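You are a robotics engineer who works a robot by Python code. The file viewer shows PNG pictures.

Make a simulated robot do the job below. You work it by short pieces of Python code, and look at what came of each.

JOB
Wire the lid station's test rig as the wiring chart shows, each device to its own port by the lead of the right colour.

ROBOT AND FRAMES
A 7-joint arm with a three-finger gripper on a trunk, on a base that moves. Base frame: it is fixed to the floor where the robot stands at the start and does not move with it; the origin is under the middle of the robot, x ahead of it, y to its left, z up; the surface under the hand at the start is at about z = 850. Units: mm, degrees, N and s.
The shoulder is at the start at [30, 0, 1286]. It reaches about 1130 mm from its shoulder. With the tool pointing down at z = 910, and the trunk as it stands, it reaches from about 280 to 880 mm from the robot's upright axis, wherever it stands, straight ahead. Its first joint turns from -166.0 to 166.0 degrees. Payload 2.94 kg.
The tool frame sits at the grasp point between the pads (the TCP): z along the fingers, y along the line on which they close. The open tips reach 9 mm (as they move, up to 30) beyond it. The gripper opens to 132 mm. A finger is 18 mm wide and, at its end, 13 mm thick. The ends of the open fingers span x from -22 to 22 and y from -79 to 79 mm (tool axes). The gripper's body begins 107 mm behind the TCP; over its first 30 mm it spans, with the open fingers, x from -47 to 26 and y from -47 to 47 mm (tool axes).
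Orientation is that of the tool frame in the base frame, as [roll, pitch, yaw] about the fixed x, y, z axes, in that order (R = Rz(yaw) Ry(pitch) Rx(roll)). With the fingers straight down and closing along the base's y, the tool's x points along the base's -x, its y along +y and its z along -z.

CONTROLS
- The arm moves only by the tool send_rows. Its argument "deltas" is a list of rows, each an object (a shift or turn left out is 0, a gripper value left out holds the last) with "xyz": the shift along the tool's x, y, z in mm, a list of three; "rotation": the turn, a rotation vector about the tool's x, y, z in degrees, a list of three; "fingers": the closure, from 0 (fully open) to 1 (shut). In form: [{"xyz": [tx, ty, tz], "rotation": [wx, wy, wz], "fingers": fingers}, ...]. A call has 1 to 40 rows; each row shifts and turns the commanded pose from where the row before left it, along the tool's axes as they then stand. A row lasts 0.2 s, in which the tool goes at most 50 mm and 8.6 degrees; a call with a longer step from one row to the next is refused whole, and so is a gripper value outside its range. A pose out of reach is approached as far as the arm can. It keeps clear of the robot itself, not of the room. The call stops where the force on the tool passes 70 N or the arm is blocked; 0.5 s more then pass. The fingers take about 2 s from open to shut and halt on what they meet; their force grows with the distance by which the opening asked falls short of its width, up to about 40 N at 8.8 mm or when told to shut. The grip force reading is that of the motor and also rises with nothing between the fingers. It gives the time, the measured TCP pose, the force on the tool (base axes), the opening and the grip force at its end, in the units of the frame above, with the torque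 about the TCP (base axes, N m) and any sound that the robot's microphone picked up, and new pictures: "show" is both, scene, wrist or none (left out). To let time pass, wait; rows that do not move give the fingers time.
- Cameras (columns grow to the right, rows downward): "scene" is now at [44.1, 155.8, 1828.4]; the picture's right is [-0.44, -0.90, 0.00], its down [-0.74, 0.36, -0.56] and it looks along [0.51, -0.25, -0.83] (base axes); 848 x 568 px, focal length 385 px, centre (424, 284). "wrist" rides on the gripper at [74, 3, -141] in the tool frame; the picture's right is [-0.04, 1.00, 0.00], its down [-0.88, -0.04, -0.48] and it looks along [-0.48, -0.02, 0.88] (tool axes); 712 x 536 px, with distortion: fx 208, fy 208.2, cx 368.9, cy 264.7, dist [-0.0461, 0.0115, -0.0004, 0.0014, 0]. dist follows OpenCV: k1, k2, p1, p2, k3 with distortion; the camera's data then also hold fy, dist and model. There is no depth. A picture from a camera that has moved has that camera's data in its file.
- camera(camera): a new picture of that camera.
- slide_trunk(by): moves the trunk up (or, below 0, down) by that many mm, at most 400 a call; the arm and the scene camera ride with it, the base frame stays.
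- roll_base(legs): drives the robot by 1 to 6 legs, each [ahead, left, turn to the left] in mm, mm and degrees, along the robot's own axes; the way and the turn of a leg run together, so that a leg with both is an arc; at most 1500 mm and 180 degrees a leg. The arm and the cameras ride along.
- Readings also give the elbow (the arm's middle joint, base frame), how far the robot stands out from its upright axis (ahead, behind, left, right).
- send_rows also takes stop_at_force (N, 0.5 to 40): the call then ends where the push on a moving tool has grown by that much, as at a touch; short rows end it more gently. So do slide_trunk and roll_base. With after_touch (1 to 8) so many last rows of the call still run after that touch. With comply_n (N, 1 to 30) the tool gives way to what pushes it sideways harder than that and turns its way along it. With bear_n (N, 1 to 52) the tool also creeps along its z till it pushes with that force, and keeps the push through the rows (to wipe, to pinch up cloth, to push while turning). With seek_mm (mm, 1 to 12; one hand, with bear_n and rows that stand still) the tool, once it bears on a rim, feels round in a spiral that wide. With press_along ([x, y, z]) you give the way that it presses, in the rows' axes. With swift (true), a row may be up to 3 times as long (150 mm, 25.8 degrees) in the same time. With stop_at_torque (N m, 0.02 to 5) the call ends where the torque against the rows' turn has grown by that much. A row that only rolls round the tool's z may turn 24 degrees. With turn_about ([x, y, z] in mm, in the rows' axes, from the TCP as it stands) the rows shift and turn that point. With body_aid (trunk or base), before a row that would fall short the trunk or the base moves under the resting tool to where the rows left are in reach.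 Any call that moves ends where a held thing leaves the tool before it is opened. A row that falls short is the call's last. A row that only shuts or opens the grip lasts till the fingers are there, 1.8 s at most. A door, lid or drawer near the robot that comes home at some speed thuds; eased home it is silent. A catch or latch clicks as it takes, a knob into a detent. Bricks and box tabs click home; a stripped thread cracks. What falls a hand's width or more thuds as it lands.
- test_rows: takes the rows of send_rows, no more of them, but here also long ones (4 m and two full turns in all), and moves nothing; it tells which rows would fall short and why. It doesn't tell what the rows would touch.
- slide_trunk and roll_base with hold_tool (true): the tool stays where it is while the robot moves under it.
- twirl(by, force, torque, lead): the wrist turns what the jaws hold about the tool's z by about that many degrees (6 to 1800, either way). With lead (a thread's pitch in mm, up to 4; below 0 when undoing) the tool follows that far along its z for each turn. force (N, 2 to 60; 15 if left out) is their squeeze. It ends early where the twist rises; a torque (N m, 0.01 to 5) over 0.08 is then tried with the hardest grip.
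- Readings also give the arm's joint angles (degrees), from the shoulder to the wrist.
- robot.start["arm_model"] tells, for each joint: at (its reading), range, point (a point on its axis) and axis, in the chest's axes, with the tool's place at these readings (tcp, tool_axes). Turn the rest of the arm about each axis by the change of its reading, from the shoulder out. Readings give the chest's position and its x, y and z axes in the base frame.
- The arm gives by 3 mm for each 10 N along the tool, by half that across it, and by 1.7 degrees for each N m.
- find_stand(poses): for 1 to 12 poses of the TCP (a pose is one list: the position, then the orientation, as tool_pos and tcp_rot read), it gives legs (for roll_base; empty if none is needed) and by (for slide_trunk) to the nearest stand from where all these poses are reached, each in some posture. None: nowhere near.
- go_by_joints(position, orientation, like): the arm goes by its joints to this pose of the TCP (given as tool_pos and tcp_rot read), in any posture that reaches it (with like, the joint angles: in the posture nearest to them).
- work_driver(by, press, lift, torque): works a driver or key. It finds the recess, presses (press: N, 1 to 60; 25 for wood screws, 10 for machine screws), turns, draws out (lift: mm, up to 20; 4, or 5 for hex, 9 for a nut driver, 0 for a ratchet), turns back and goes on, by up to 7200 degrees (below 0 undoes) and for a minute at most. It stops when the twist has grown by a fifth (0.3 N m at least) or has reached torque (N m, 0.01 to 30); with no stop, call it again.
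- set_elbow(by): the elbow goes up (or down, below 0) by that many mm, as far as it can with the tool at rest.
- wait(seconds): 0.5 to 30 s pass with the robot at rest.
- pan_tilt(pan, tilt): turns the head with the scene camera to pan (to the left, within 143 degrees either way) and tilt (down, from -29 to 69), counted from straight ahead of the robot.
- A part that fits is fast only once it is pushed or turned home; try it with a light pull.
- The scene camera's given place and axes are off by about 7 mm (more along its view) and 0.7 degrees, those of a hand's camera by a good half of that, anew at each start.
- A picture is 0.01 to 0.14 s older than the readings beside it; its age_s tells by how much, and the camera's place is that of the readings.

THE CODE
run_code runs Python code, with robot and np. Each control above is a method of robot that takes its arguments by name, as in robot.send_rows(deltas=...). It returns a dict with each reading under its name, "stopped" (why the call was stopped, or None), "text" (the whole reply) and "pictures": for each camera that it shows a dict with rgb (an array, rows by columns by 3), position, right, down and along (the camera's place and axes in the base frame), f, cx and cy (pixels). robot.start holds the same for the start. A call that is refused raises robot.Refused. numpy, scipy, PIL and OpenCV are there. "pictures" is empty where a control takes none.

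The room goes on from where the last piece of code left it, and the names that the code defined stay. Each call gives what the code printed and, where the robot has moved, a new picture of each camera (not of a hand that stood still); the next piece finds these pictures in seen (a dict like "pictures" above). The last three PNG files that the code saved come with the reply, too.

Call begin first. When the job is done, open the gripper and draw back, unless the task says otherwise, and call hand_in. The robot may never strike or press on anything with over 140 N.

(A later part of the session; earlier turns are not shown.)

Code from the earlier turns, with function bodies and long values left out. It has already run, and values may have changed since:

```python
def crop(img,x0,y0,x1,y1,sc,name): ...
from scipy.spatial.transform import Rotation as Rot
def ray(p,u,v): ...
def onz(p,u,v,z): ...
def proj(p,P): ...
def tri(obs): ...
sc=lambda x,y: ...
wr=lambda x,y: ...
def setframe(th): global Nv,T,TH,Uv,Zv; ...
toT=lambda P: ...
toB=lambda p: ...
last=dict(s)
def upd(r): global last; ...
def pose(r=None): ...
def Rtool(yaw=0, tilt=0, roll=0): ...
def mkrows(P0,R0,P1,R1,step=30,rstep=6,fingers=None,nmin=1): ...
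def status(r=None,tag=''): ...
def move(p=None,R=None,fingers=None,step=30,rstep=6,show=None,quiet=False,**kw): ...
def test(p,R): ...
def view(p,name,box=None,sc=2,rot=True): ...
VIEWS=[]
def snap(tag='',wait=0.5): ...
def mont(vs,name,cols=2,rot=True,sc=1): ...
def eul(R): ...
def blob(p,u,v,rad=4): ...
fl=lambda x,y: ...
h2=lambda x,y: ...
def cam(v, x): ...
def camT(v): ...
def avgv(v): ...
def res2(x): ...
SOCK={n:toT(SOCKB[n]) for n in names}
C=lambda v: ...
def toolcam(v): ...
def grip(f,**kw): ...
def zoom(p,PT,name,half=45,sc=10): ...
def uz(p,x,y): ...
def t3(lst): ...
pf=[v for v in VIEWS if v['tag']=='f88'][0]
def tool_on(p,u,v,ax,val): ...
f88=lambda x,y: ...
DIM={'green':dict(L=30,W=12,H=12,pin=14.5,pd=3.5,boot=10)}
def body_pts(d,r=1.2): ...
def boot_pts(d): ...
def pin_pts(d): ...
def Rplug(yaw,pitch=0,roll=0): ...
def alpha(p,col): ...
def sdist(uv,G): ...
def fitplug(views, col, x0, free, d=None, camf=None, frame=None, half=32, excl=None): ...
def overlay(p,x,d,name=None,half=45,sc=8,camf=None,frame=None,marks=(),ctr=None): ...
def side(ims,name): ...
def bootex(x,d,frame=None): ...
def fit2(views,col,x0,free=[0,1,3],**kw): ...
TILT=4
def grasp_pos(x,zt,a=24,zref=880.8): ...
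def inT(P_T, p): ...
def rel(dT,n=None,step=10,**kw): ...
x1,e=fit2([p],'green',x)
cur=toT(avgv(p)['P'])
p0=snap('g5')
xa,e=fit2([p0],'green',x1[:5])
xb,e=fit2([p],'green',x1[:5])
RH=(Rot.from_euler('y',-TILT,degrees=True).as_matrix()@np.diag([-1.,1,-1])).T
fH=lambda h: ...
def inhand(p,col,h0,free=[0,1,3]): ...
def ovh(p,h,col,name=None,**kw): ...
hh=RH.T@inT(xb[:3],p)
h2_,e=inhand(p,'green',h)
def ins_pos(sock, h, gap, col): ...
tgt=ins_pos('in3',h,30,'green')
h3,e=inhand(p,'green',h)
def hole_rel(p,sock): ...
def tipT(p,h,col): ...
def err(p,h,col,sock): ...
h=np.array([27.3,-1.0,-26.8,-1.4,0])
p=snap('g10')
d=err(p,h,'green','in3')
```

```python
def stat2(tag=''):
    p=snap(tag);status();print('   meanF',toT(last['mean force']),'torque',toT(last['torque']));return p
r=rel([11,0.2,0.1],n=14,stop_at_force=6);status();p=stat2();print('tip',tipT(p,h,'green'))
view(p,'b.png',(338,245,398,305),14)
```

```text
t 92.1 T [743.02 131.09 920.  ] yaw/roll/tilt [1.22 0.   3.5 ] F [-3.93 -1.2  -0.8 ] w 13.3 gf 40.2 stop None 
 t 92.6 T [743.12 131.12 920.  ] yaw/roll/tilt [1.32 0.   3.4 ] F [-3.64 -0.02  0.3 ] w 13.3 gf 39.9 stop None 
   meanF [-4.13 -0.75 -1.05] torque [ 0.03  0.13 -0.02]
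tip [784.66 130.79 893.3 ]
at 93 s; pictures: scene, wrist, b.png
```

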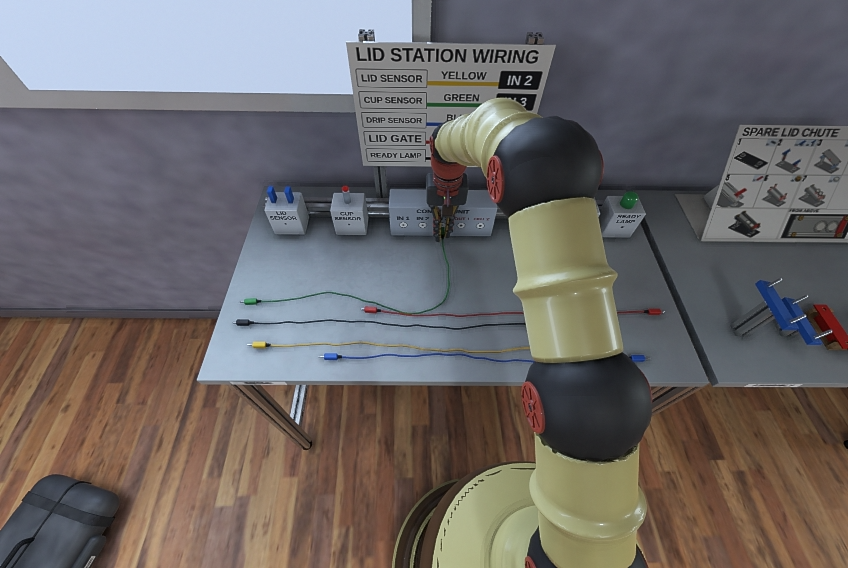

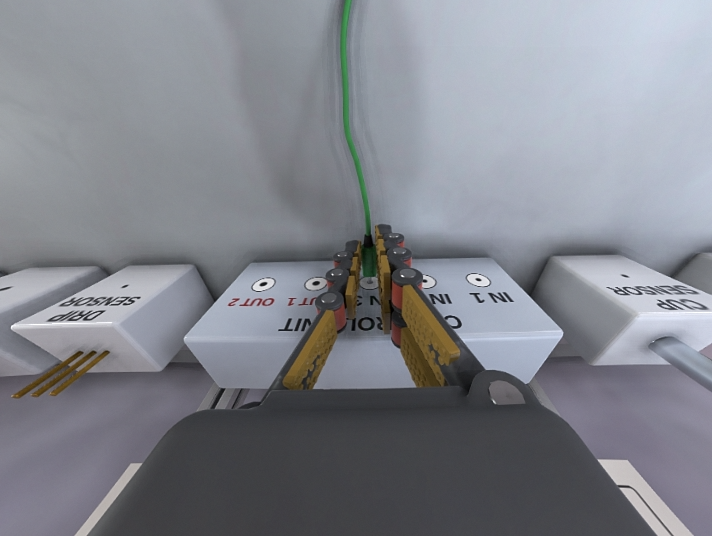

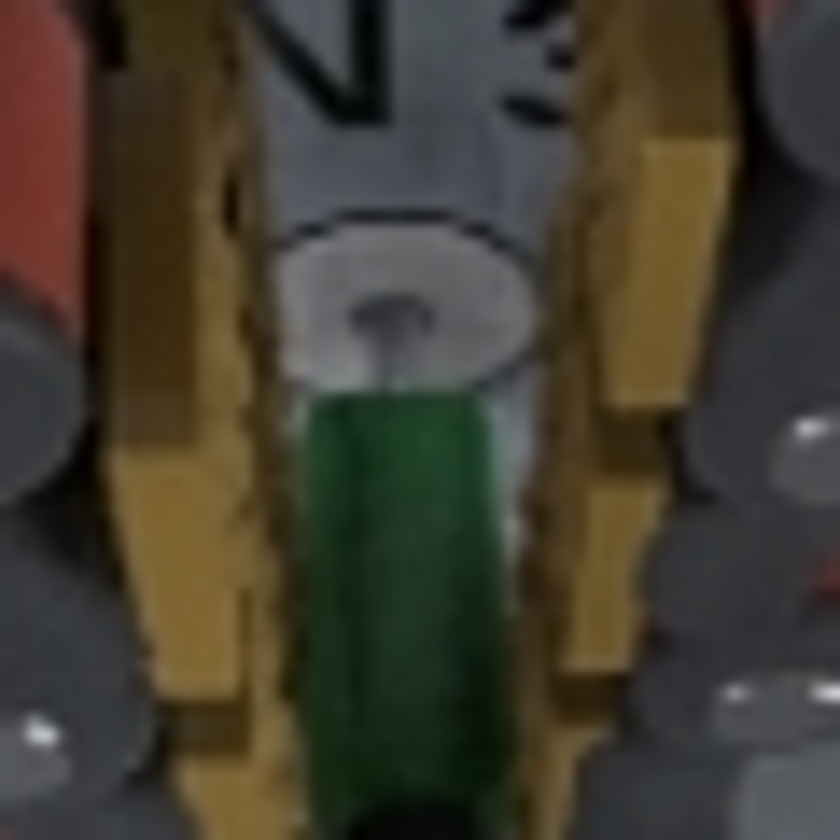

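```python
def sounds(r): return [l for l in r['text'].split('\n') if not any(l.startswith(k) for k in('time','tool_pos','tcp_rot','contact_force','mean force','torque','grip_width','finger_force','joint','elbow','trunk','robot x','stands','chest','head pan'))]
def push(h,col,sock,step=2.0,nmax=10,fmax=18):
    for i in range(nmax):
        r=rel([step,0,0],n=2);s_=sounds(r);p=snap('push');s_+=sounds(last)
        F=toT(last['mean force']);t=tipT(p,h,col)-SOCK[sock]
        print('depth/off',t,'F',F,'w',last['grip_width'],s_)
        if -F[0]>fmax or np.abs(F[1:]).max()>10: break
    return p
p=push(h,'green','in3',nmax=8,fmax=15)
view(p,'b.png',(338,245,398,305),14)
```

```text
depth/off [ 7.24  0.21 -1.09] F [-3.06 -2.51 -1.27] w 13.3 []
depth/off [ 8.14 -0.54 -0.66] F [-6.61 -2.97 -0.95] w 13.3 []
depth/off [ 9.54 -0.26 -0.44] F [-8.51 -1.94 -0.24] w 13.3 []
depth/off [10.77 -0.82 -1.05] F [-11.93  -2.72   0.38] w 13.3 []
depth/off [13.56 -0.86 -0.19] F [-8.2  -0.52 -1.16] w 13.3 ['heard: snap']
depth/off [14.14 -0.11 -0.34] F [-11.76  -1.97   0.02] w 13.3 []
depth/off [13.65  0.06 -0.92] F [-18.06  -1.96   3.53] w 13.3 []
at 101 s; pictures: scene, wrist, b.png
```

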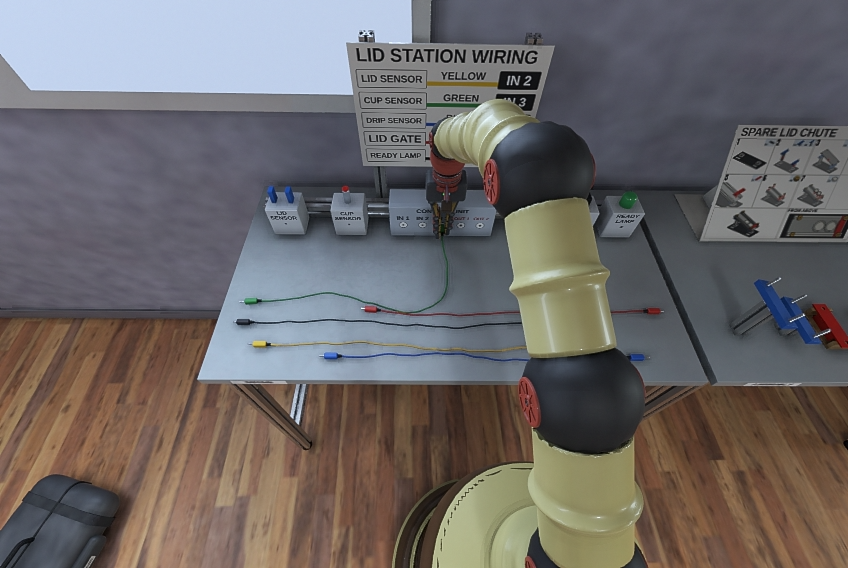

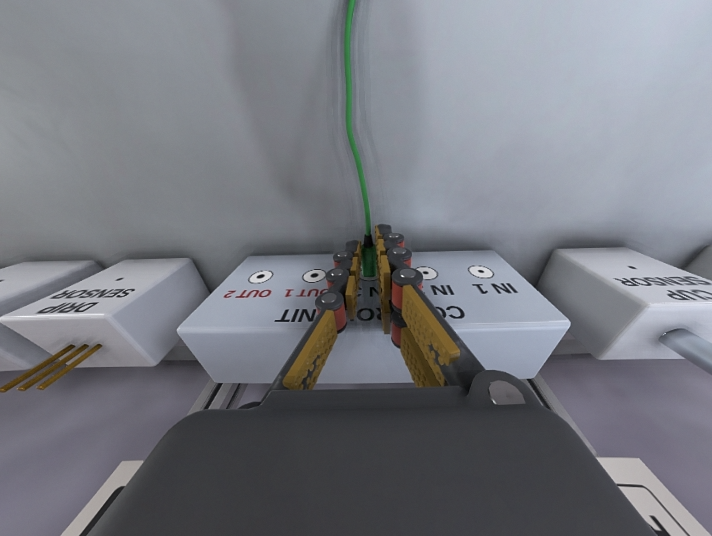

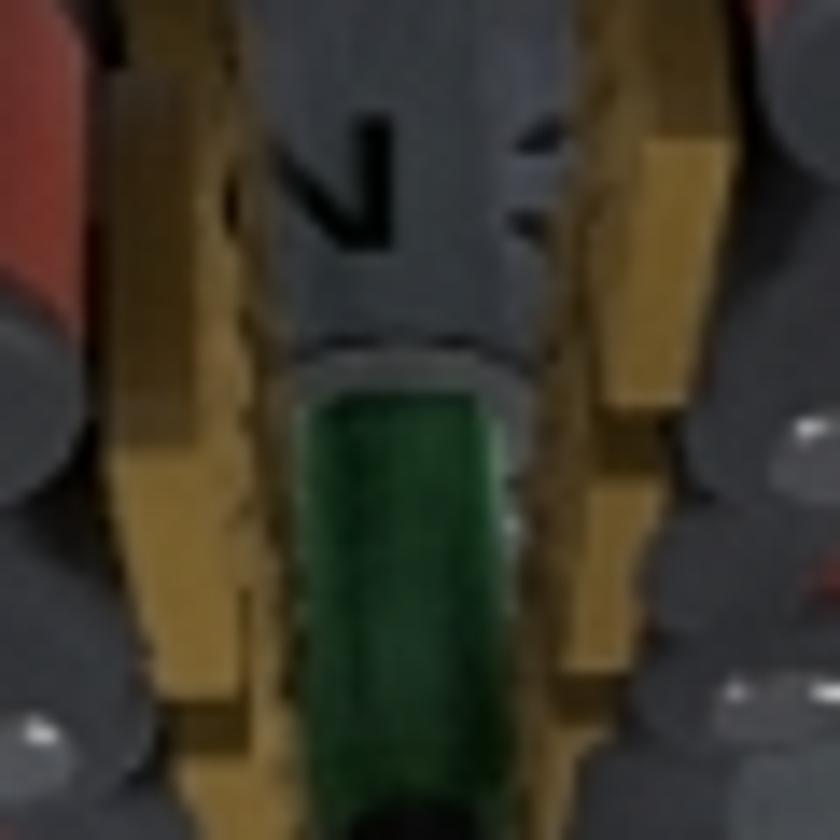

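```python
def release(up=60):
    for i in range(4):
        F=toT(last['mean force'])
        if -F[0]<5: break
        rel([max(-3,(F[0]+3)*0.25),F[1]*0.1,F[2]*0.15],n=2);s_=sounds(last);upd(robot.wait(seconds=0.5));print('relax F',toT(last['mean force']),s_)
    grip(0.77);print(sounds(last));status()
    rel([-3,0,20],step=7);print(sounds(last));rel([-20,0,up-20],step=15);status()
release()
p=snap('after');xg,e=fit2([p],'green',[779.8,131.5,894,0,0],[0,1,3]);print(xg,e);overlay(p,xg,DIM['green'],'a.png',sc=10)
```

```text
relax F [-11.05   0.23  -0.13] []
relax F [-4.53  0.59 -1.75] []
[]
 t 104.4 T [753.08 131.99 920.2 ] yaw/roll/tilt [1.12 0.1  3.5 ] F [-0.51 -0.63 -0.7 ] w 30.3 gf 0.1 stop None 
[]
 t 106.3 T [729.69 133.1  981.  ] yaw/roll/tilt [ 1.12 -0.    3.8 ] F [ 0.79  0.73 -0.4 ] w 30.3 gf 0.1 stop None 
[777.98 132.25 894.    -0.09   0.    30.    12.5   11.  ] 0.1620109286896689
at 107 s; pictures: scene, wrist, a.png
```

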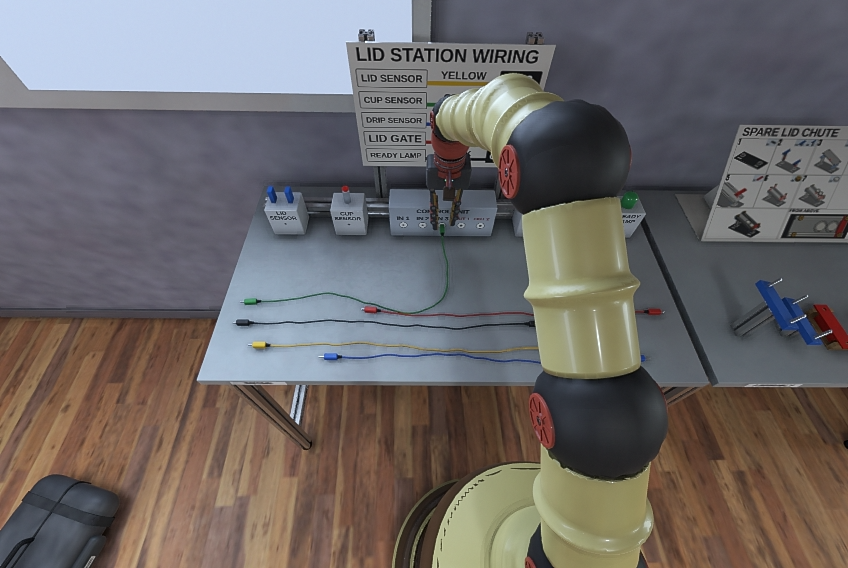

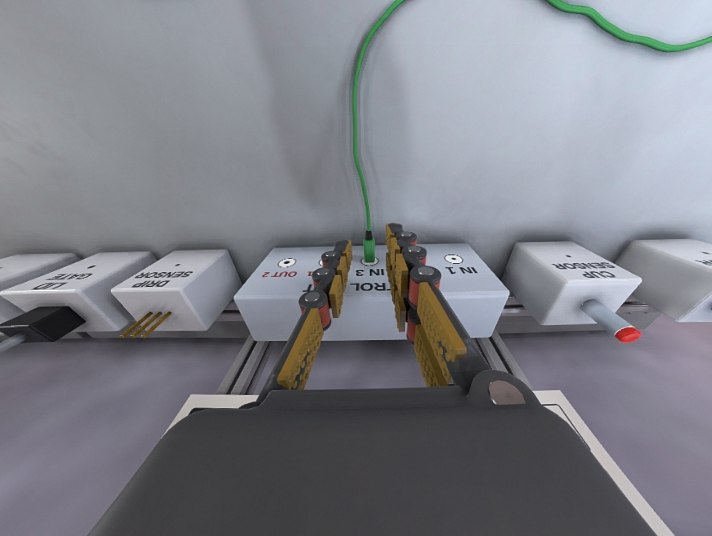

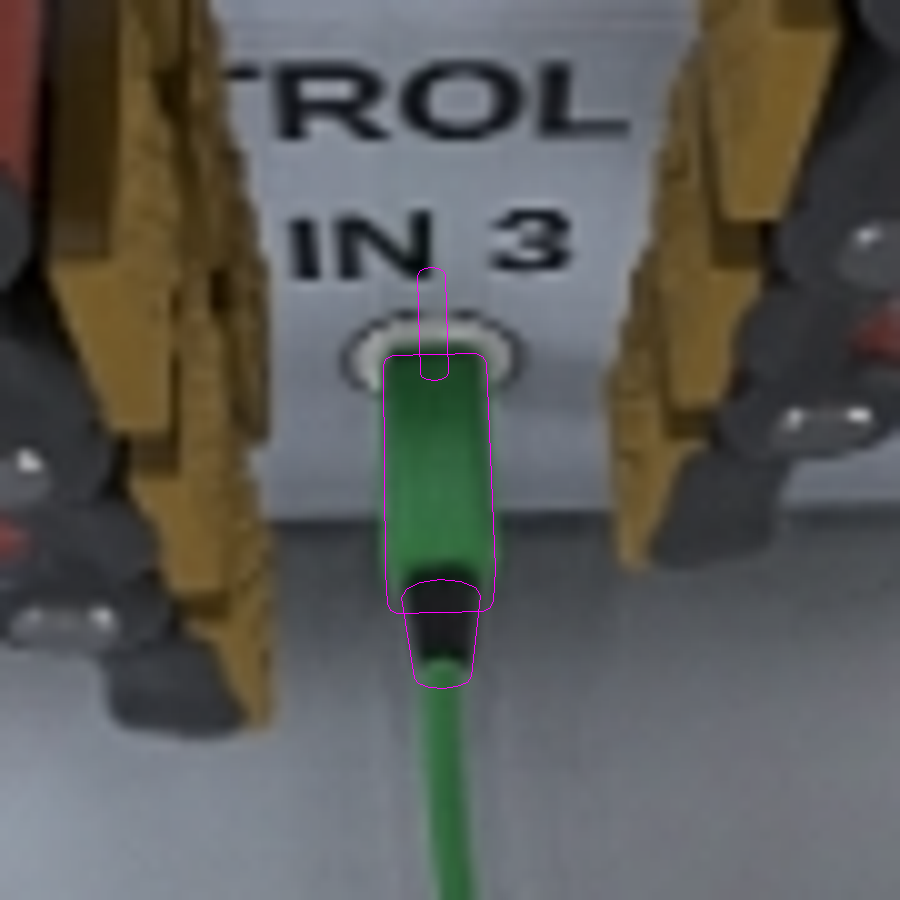

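```python
S=seen['scene']
for nm,uv in {'redL':(370,310),'redR':(654,311),'greenL':(250,301),'blackL':(242,322),'yelL':(260,344),'blueL':(330,356),'tl':(197,381),'tl2':(268,186)}.items(): print(nm,toT(onz(S,*uv,855)))
move([620,240,960],Rtool(0,0),fingers=0.7);pa=snap('r1');view(pa,'a.png',None,2)
```

```text
redL [538.4  322.28 855.  ]
redR [ 534.83 -369.96  855.  ]
greenL [564.56 621.05 855.  ]
blackL [505.47 625.09 855.  ]
yelL [447.79 568.37 855.  ]
blueL [417.84 403.26 855.  ]
tl [359.8 683.9 855. ]
tl2 [983.99 672.1  855.  ]
 t 108.5 T [619.65 239.16 960.5 ] yaw/roll/tilt [ 0.02 -0.1   0.2 ] F [ 0.35 -0.08 -0.1 ] w 40.0 gf 0.0 stop None
at 109 s; pictures: scene, wrist, a.png
```

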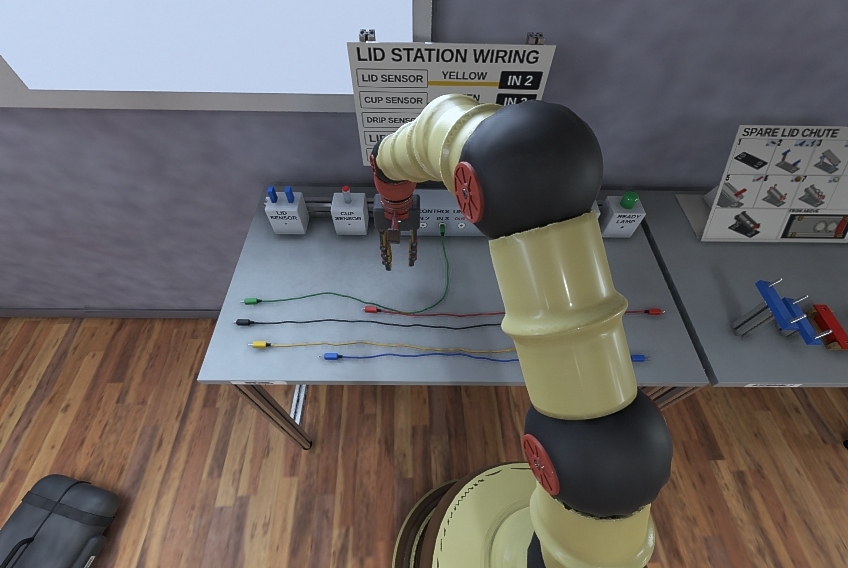

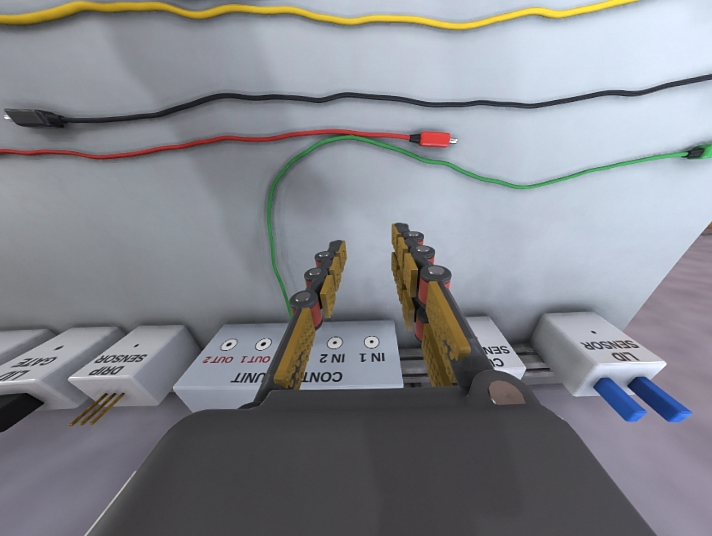

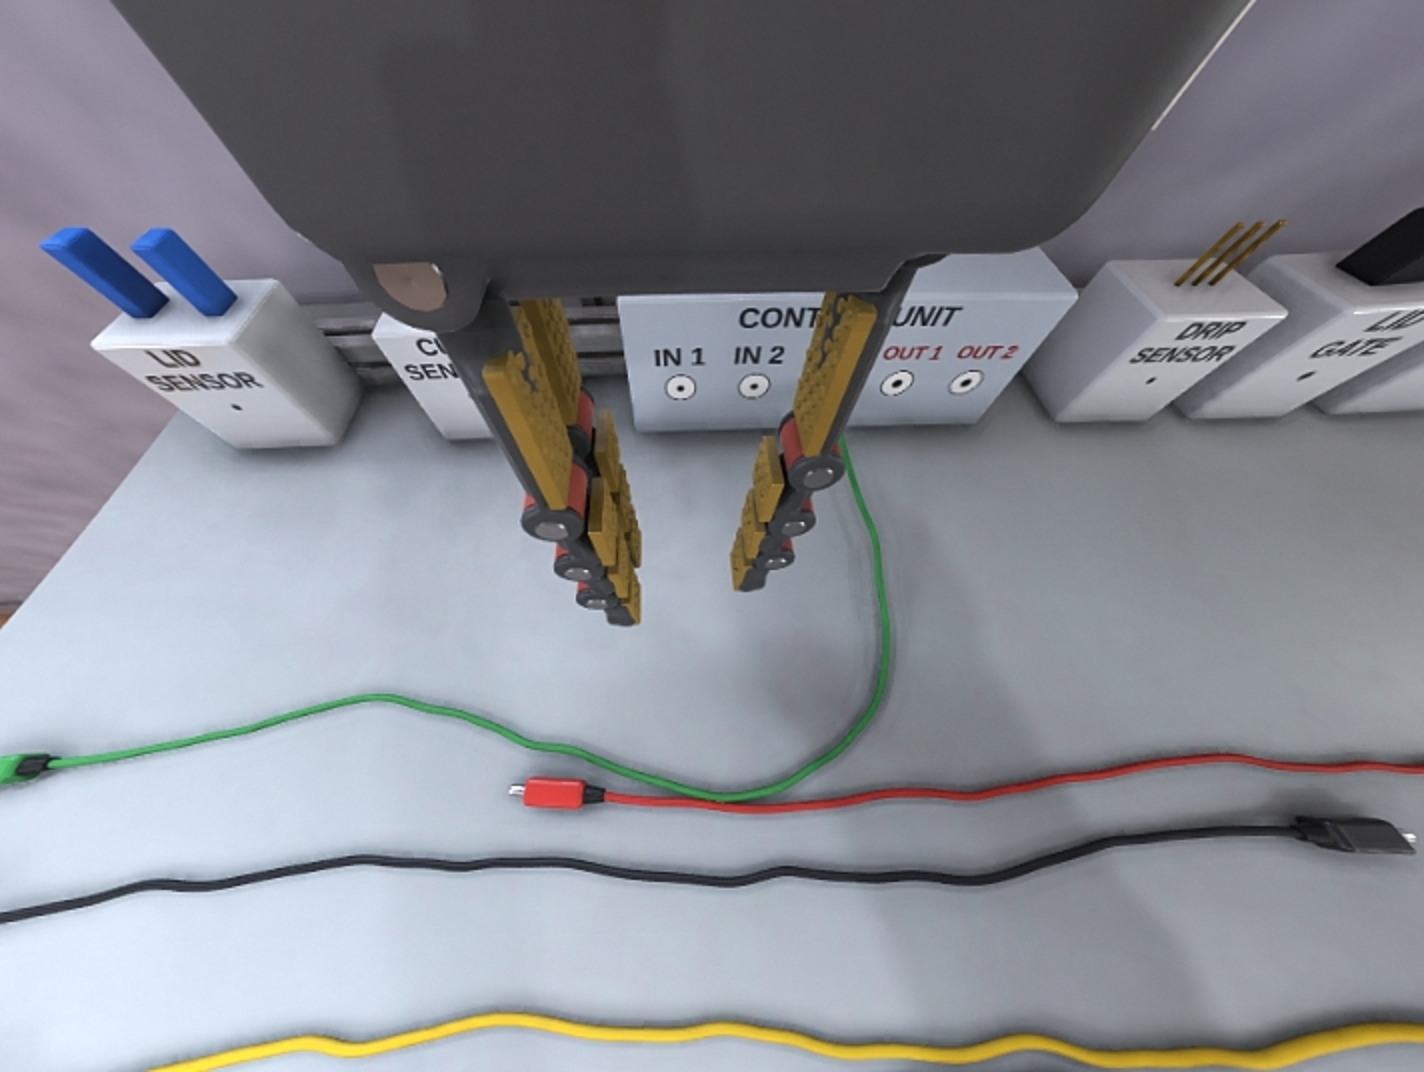

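```python
move([620,-100,1000],Rtool(0,0),step=40)
move([610,-360,915],Rtool(0,0),step=40);pa=snap('r2')
move([510,-360,915],Rtool(0,15),fingers=0.3);pb=snap('r3')
move([535,-355,920],Rtool(-90,TILT),fingers=0.72);pc=snap('r4');print(last['joint angles'])
DIM['red']=dict(L=30,W=14,H=13,pin=11,pd=5.5,boot=10)
x,e=fit2([pa,pb,pc],'red',[535,-385,856,-90,0],[0,1,2,3,5,6,7]);print(x,e)
side([overlay(p,x,DIM['red'],half=38,sc=7) for p in(pa,pb,pc)],'a.png')
```

```text
t 111.8 T [620.8 -99.8 999.9] yaw/roll/tilt [ 0.12  0.2  -0.  ] F [-0.02 -0.22 -0.3 ] w 40.0 gf 0.0 stop None 
 t 113.8 T [ 607.85 -362.38  915.3 ] yaw/roll/tilt [ 0.22  0.1  -0.1 ] F [-0.74  0.25 -0.6 ] w 40.0 gf 0.2 stop None 
 t 116.5 T [ 509.24 -357.33  917.  ] yaw/roll/tilt [-0.44 -0.19 15.1 ] F [-0.88 -0.23 -0.2 ] w 92.8 gf 0.1 stop None 
 t 120.5 T [ 536.62 -354.64  919.1 ] yaw/roll/tilt [-89.78   0.     3.7 ] F [-0.35  0.62 -0.6 ] w 37.1 gf 0.0 stop None 
[33.7, 26.6, 17.2, 92.1, -4.5, 41.8, 59.1]
[ 536.27 -396.31  855.96  -89.94    0.     28.41   12.36   10.64] 0.144627546464968
at 121 s; pictures: scene, wrist, a.png
```

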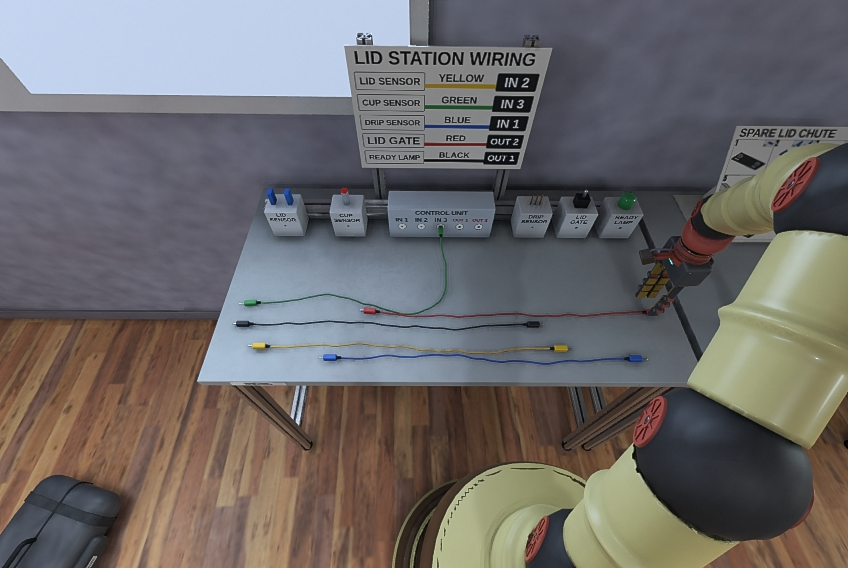

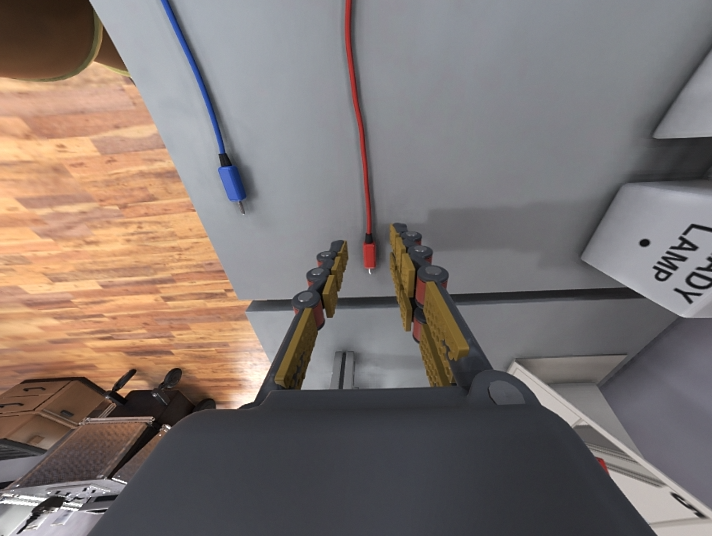

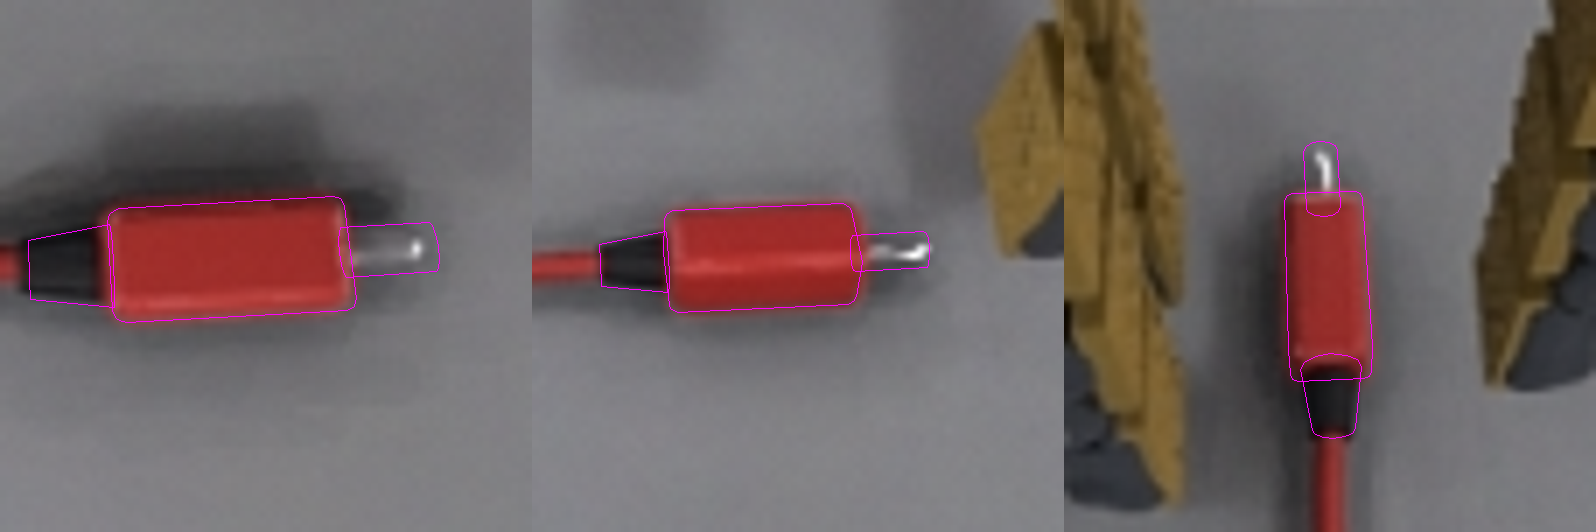

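```python
DIM['red'].update(L=30,W=13,H=11.5,pin=9.5)
ZP=855.2
def hover(col,x,f=0.79,z=900,dy=0):
    x=np.array(x[:5],float);x[2]=ZP
    off=lambda x:dy*np.array([-np.sin(np.radians(x[3])),np.cos(np.radians(x[3])),0])
    move(grasp_pos(x,z)+off(x),Rtool(x[3],TILT),fingers=f,step=15)
    p=snap('hov');x1,e=fit2([p],col,x);print('fit',x1,e)
    if abs(x1[3]-x[3])>1.5:
        move(grasp_pos(x1,z)+off(x1),Rtool(x1[3],TILT),step=15);p=snap('hov');x1,e=fit2([p],col,x1[:5]);print('fit',x1,e)
    cur=toT(avgv(p)['P']);d=grasp_pos(x1,z,a=23.5)+off(x1)-cur;print('corr',d)
    return p,x1,d,cur
def pick(col,x1,d,cur):
    d=d.copy();d[2]=887-cur[2];rel(d,step=5)
    r=rel([0,0,-10],n=14,stop_at_force=3);status()
    z=pose()[0][2]
    if z>883.0 or not r['stopped']:
        print('unexpected touch height',z);p=snap('odd');overlay(p,x1,DIM[col],'a.png');return None
    rel([0,0,0.6]);p0=snap('pre');xa,e=fit2([p0],col,x1[:5])
    grip(1.0);p=snap('held');status()
    hh=RH.T@inT(xa[:3],p0);print('h from table',hh)
    h,e=inhand(p,col,np.r_[hh[0],-0.7,hh[2],0,0]);print('h',h,e)
    rel([0,0,50],step=12);p2=snap('lift');status();h2_,e=inhand(p2,col,h);print('h lifted',h2_,e)
    side([overlay(p0,xa,DIM[col],half=36,sc=7),ovh(p,h,col,half=36,sc=7),ovh(p2,h,col,half=36,sc=7)],'a.png')
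    return h[:5]
p,x1,d,cur=hover('red',[536.3,-397,ZP,-90,0])
if np.linalg.norm(d)<4: h=pick('red',x1,d,cur)
```

```text
t 121.8 T [ 534.86 -372.48  900.4 ] yaw/roll/tilt [-90.32  -0.5    4.1 ] F [-0.27  0.43  0.1 ] w 27.3 gf 0.1 stop None 
fit [ 535.63 -396.03  855.2   -90.28    0.     30.     13.     11.5 ] 0.27443794302071367
corr [-0.55  0.69 -0.37]
 t 126.2 T [ 534.95 -369.12  880.9 ] yaw/roll/tilt [-90.21  -0.4    4.2 ] F [-0.06 -0.13  0.4 ] w 27.3 gf 0.0 stop stopped in row 12: the force on the tool changed by as much as was asked; the commanded pose now lies on the row's line, as far along as the tool got 
 t 128.6 T [ 534.87 -368.94  880.9 ] yaw/roll/tilt [-90.22  -0.5    4.2 ] F [ 0.79 -1.2   0.1 ] w 12.9 gf 40.2 stop None 
h from table [ 26.38  -0.82 -25.75]
h [ 26.54  -1.09 -25.75  -1.56   0.    30.    13.    11.5 ] 0.32115194632081884
 t 130.5 T [ 535.25 -368.79  931.  ] yaw/roll/tilt [-90.22  -0.5    4.2 ] F [ 0.31 -0.52  0.  ] w 0.0 gf 31.7 stop None 
h lifted [-13.47   2.78 -25.75  35.13   0.    30.    13.    11.5 ] 0.1466450917325982
at 131 s; pictures: scene, wrist, a.png
```

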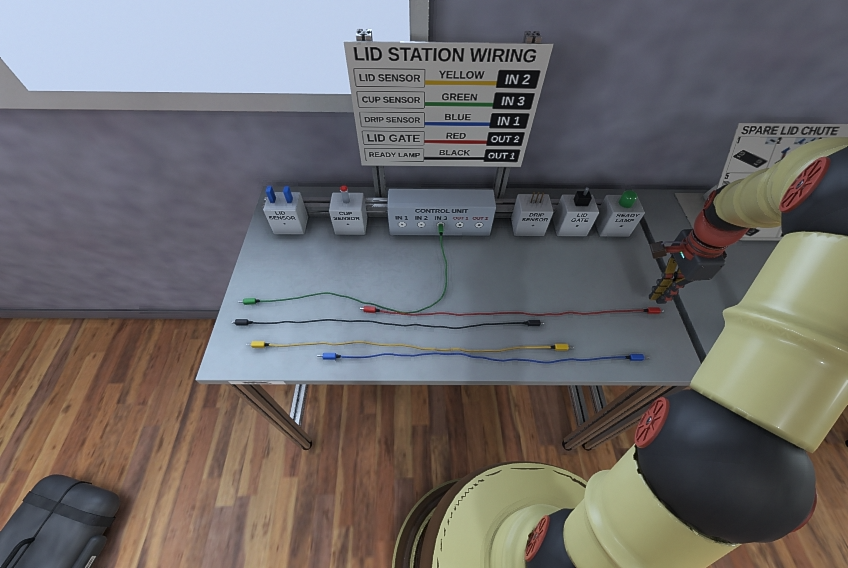

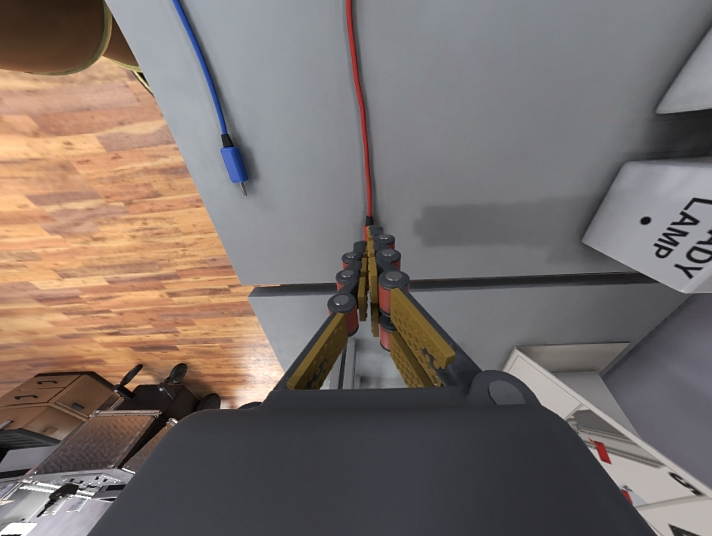

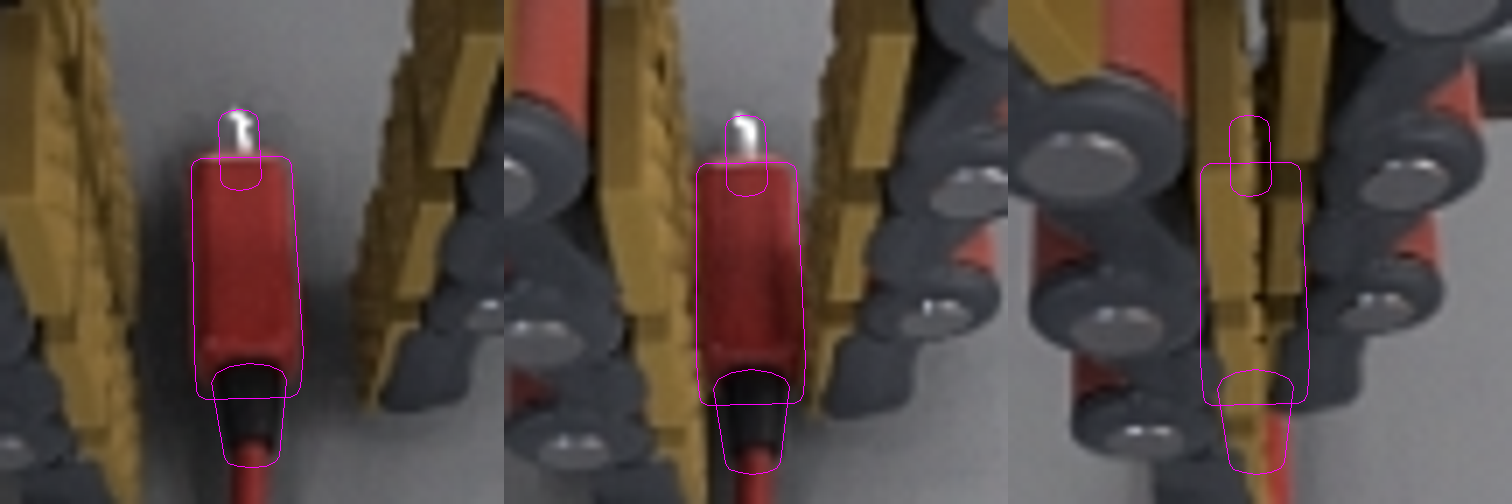

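```python
print(sounds(last))
grip(0.75);rel([0,0,-20]);p=snap('r5');x,e=fit2([p],'red',x1[:5]);print(x,e)
overlay(p,x,DIM['red'],'a.png',sc=10)
# reach of the tips against opening, from the pictures
for tag in('f72','f88'):
    v=[v for v in VIEWS if v['tag']==tag][0]
    print(tag,v['w'])
f72=lambda x,y:(480-x/4-.5,400-y/4-.5)
for w,pts in((37,[(358,706),(533,638)]),(16,[(408,700),(486,638)])):
    print(w,tool_on(pf,*f72(*pts[0]),0,21),tool_on(pf,*f72(*pts[1]),0,8))
```

```text
[]
[ 536.11 -397.95  855.2   -91.28    0.     30.     13.     11.5 ] 0.24357016150871993
f72 36.8
f88 16.1
37 [21.   18.88 31.77] [  8.   -19.26  30.25]
16 [21.    8.24 29.12] [ 8.   -8.95 29.04]
at 133 s; pictures: scene, wrist, a.png
```

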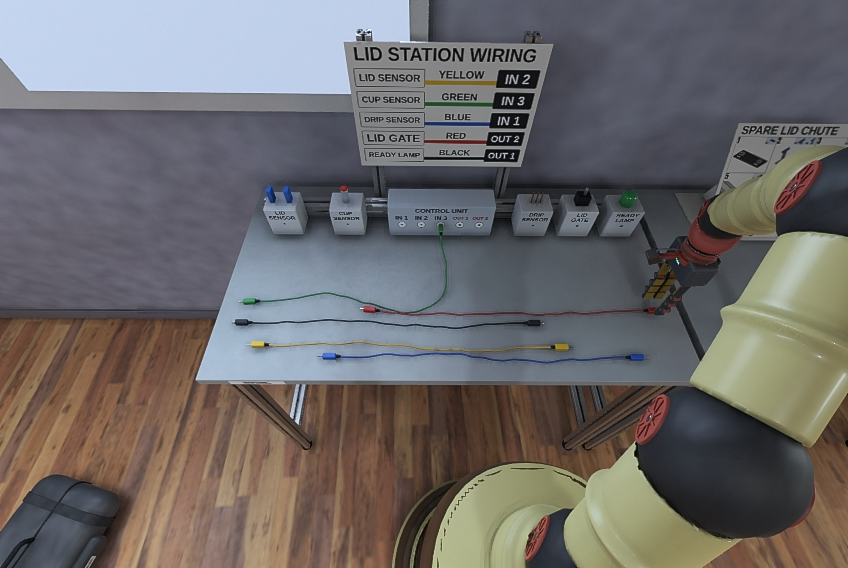

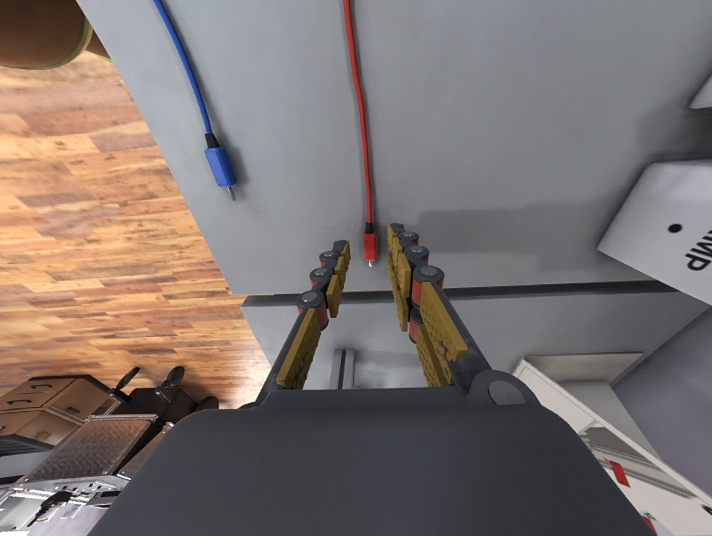

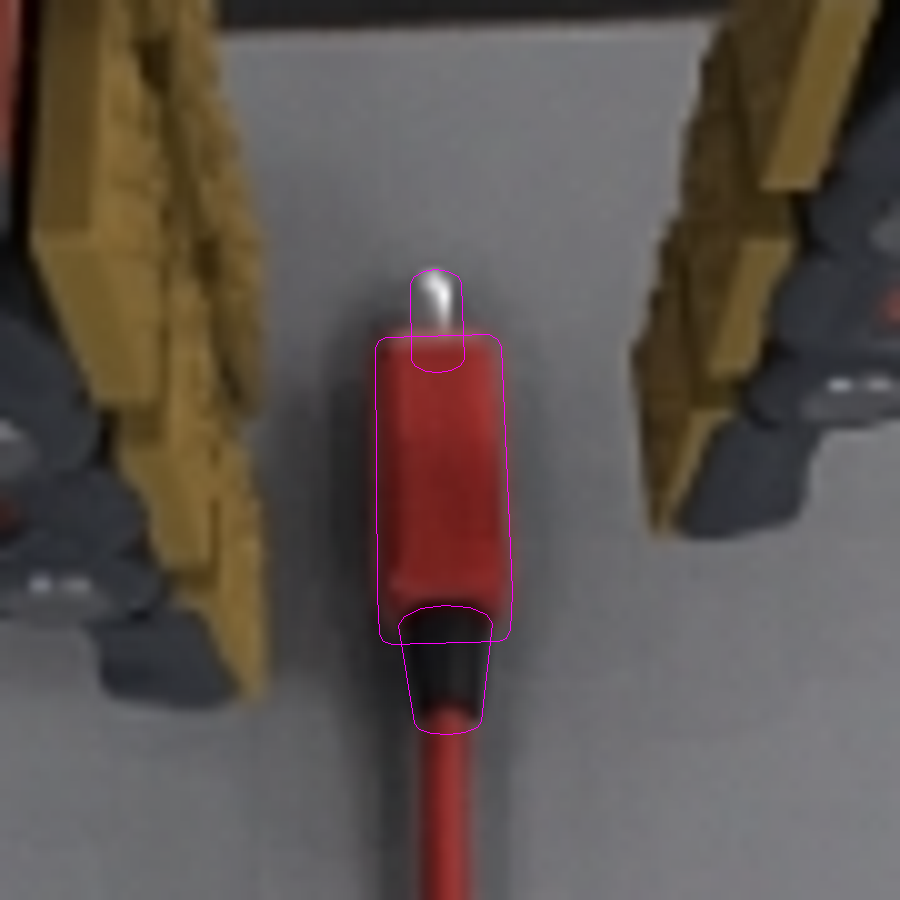

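```python
TILT=1.0
RH=(Rot.from_euler('y',-TILT,degrees=True).as_matrix()@np.diag([-1.,1,-1])).T
def grasp_pos(x,zt,a=24,zref=878.5):
    t=np.radians(TILT);b=(a*np.sin(t)+(zref-x[2]))/np.cos(t);f=a*np.cos(t)+b*np.sin(t)
    y=np.radians(x[3]);return np.array([x[0]-f*np.cos(y),x[1]-f*np.sin(y),zt])
def pick(col,x1,d,cur,lift=True):
    d=d.copy();d[2]=886-cur[2];rel(d,step=5)
    r=rel([0,0,-4.5],n=6,stop_at_force=3);status()
    if r['stopped']:
        print('early touch');p=snap('odd');overlay(p,x1,DIM[col],'a.png');return None
    grip(0.872)
    r=rel([0,0,-8],n=14,stop_at_force=4);status()
    z=pose()[0][2]
    if z>881.0 or not r['stopped']:
        print('unexpected touch height',z);p=snap('odd');overlay(p,x1,DIM[col],'a.png');return None
    p0=snap('pre');print('F',last['mean force']);xa,e=fit2([p0],col,x1[:5])
    grip(1.0);p=snap('held',1.0);status();print('F',last['mean force'])
    hh=RH.T@inT(xa[:3],p0);print('h from table',hh)
    h,e=inhand(p,col,np.r_[hh[0],-0.7,hh[2],0,0]);print('h',h,e)
    rel([0,0,8],step=2);print('w',last['grip_width'])
    if last['grip_width']>10: rel([0,0,42],step=10)
    p2=snap('lift');status();h2_,e=inhand(p2,col,h);print('h lifted',h2_,e)
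    side([overlay(p0,xa,DIM[col],half=36,sc=7),ovh(p,h,col,half=36,sc=7),ovh(p2,h,col,half=36,sc=7)],'a.png')
    return h[:5]
p,x1,d,cur=hover('red',x,f=0.8)
if np.linalg.norm(d)<4: h=pick('red',x1,d,cur)
```

```text
t 134.0 T [ 538.14 -372.92  900.8 ] yaw/roll/tilt [-90.87   0.4    1.2 ] F [-0.14  0.37  0.4 ] w 25.9 gf 0.5 stop None 
fit [ 536.07 -398.21  855.2   -91.59    0.     30.     13.     11.5 ] 0.23202459417120666
corr [-1.59 -0.65 -1.46]
 t 137.3 T [ 534.71 -372.65  879.4 ] yaw/roll/tilt [-90.87   0.4    1.2 ] F [ 0.29  0.65 -0.1 ] w 25.9 gf 0.1 stop None 
 t 140.1 T [ 535.14 -373.77  878.7 ] yaw/roll/tilt [-90.98   0.3    1.1 ] F [0.24 0.2  0.5 ] w 16.6 gf 0.0 stop stopped in row 8: the force on the tool changed by as much as was asked; the commanded pose now lies on the row's line, as far along as the tool got 
F [-0.14, -0.02, 0.77]
 t 142.5 T [ 535.1  -373.67  878.8 ] yaw/roll/tilt [-90.98   0.3    1.1 ] F [0.56 0.76 0.2 ] w 12.7 gf 39.9 stop None 
F [-0.11, 0.16, -0.14]
h from table [ 24.13   0.63 -23.55]
h [ 24.23  -1.09 -23.55  -1.38   0.    30.    13.    11.5 ] 0.3200783456531331
w 12.7
 t 145.6 T [ 533.57 -373.3   928.7 ] yaw/roll/tilt [-90.98   0.3    1.1 ] F [-0.83  0.21 -1.6 ] w 12.7 gf 39.8 stop None 
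h lifted [ 24.13  -1.08 -23.55  -1.35   0.    30.    13.    11.5 ] 0.3536467135872893
at 146 s; pictures: scene, wrist, a.png
```

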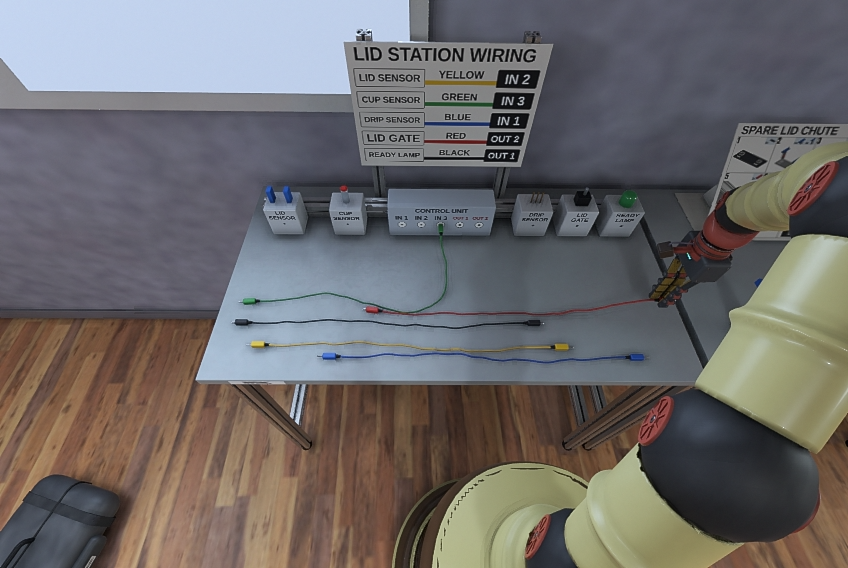

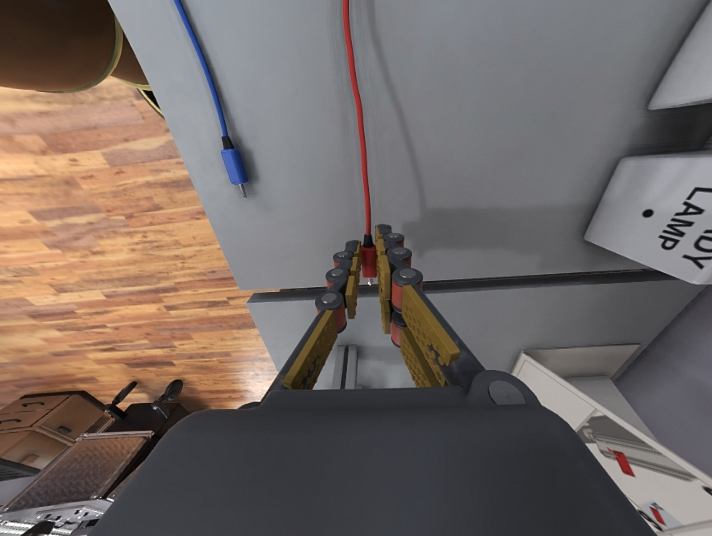

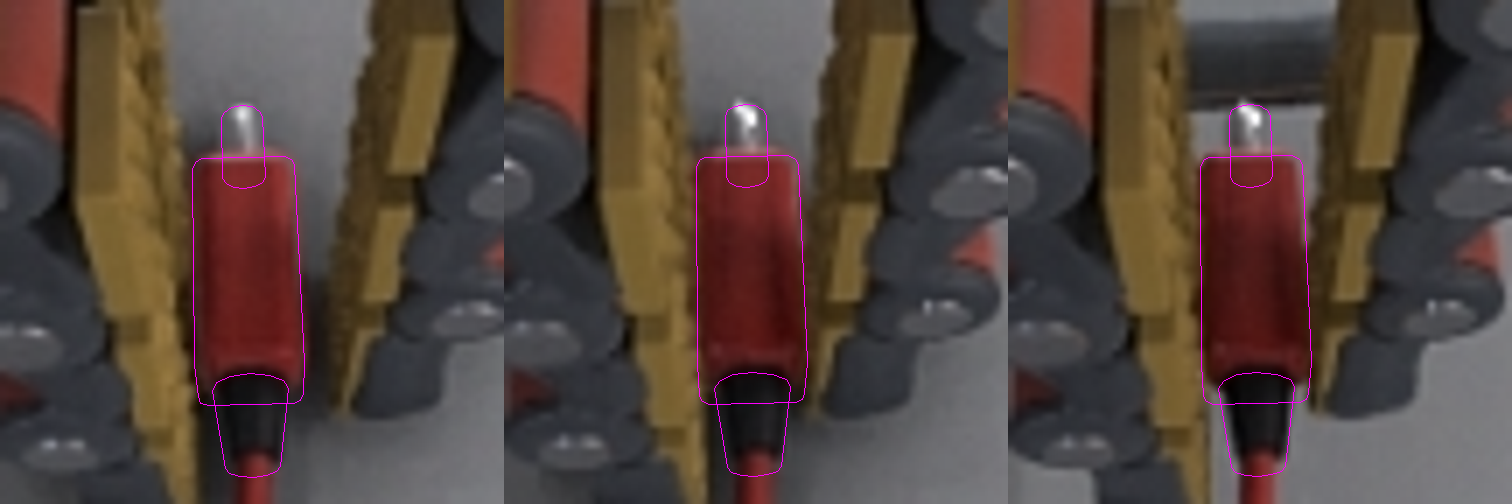

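```python
def approach(col,sock,h,yawc=1.0):
    tgt=ins_pos(sock,h,30,col)
    move(tgt,Rtool(yawc,TILT),step=10)
    p=snap('ap');print('F',toT(last['mean force']));d=err(p,h,col,sock)
    im1=ovh(p,h,col,half=40,sc=8,ctr=(368,285))
    if np.abs(d[1:]).max()>5 or last['grip_width']<10: side([im1],'a.png');return None
    rel(d-[6,0,0],step=6);p=snap('ap2');status();d=err(p,h,col,sock)
    side([im1,ovh(p,h,col,half=25,sc=13,ctr=(368,278))],'a.png')
    return d
h[0]+=0.4
move([620,-330,935],Rtool(-45,TILT),step=20,rstep=5)
move([690,-240,930],Rtool(1,TILT),step=20,rstep=5)
d=approach('red','gate',h)
```

```text
t 147.9 T [ 621.61 -330.97  934.9 ] yaw/roll/tilt [-45.18   0.     0.8 ] F [-0.05  0.41  0.4 ] w 13.2 gf 39.9 stop None 
 t 150.4 T [ 690.52 -240.72  929.8 ] yaw/roll/tilt [ 0.81 -0.2   1.1 ] F [-0.99 -0.49 -0.9 ] w 13.2 gf 40.0 stop None 
 t 151.3 T [ 714.64 -237.36  916.6 ] yaw/roll/tilt [1.42 0.   1.  ] F [ 0.37 -0.39 -1.1 ] w 13.2 gf 39.8 stop None 
F [-0.23 -0.04  0.09]
hole [ 780.04 -238.46  893.32] map [ 780.04 -239.5   893.3 ] blob [369.64 309.14 148.33  31.  ] hole-tip [31.56 -0.07  0.23]
 t 153.8 T [ 741.42 -237.8   917.4 ] yaw/roll/tilt [1.42 0.   1.1 ] F [-0.23 -1.06 -0.3 ] w 13.2 gf 39.8 stop None 
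hole [ 780.04 -237.98  894.89] map [ 780.04 -239.5   893.3 ] blob [369.23 287.54  84.67  30.  ] hole-tip [4.27 0.12 0.9 ]
at 154 s; pictures: scene, wrist, a.png
```

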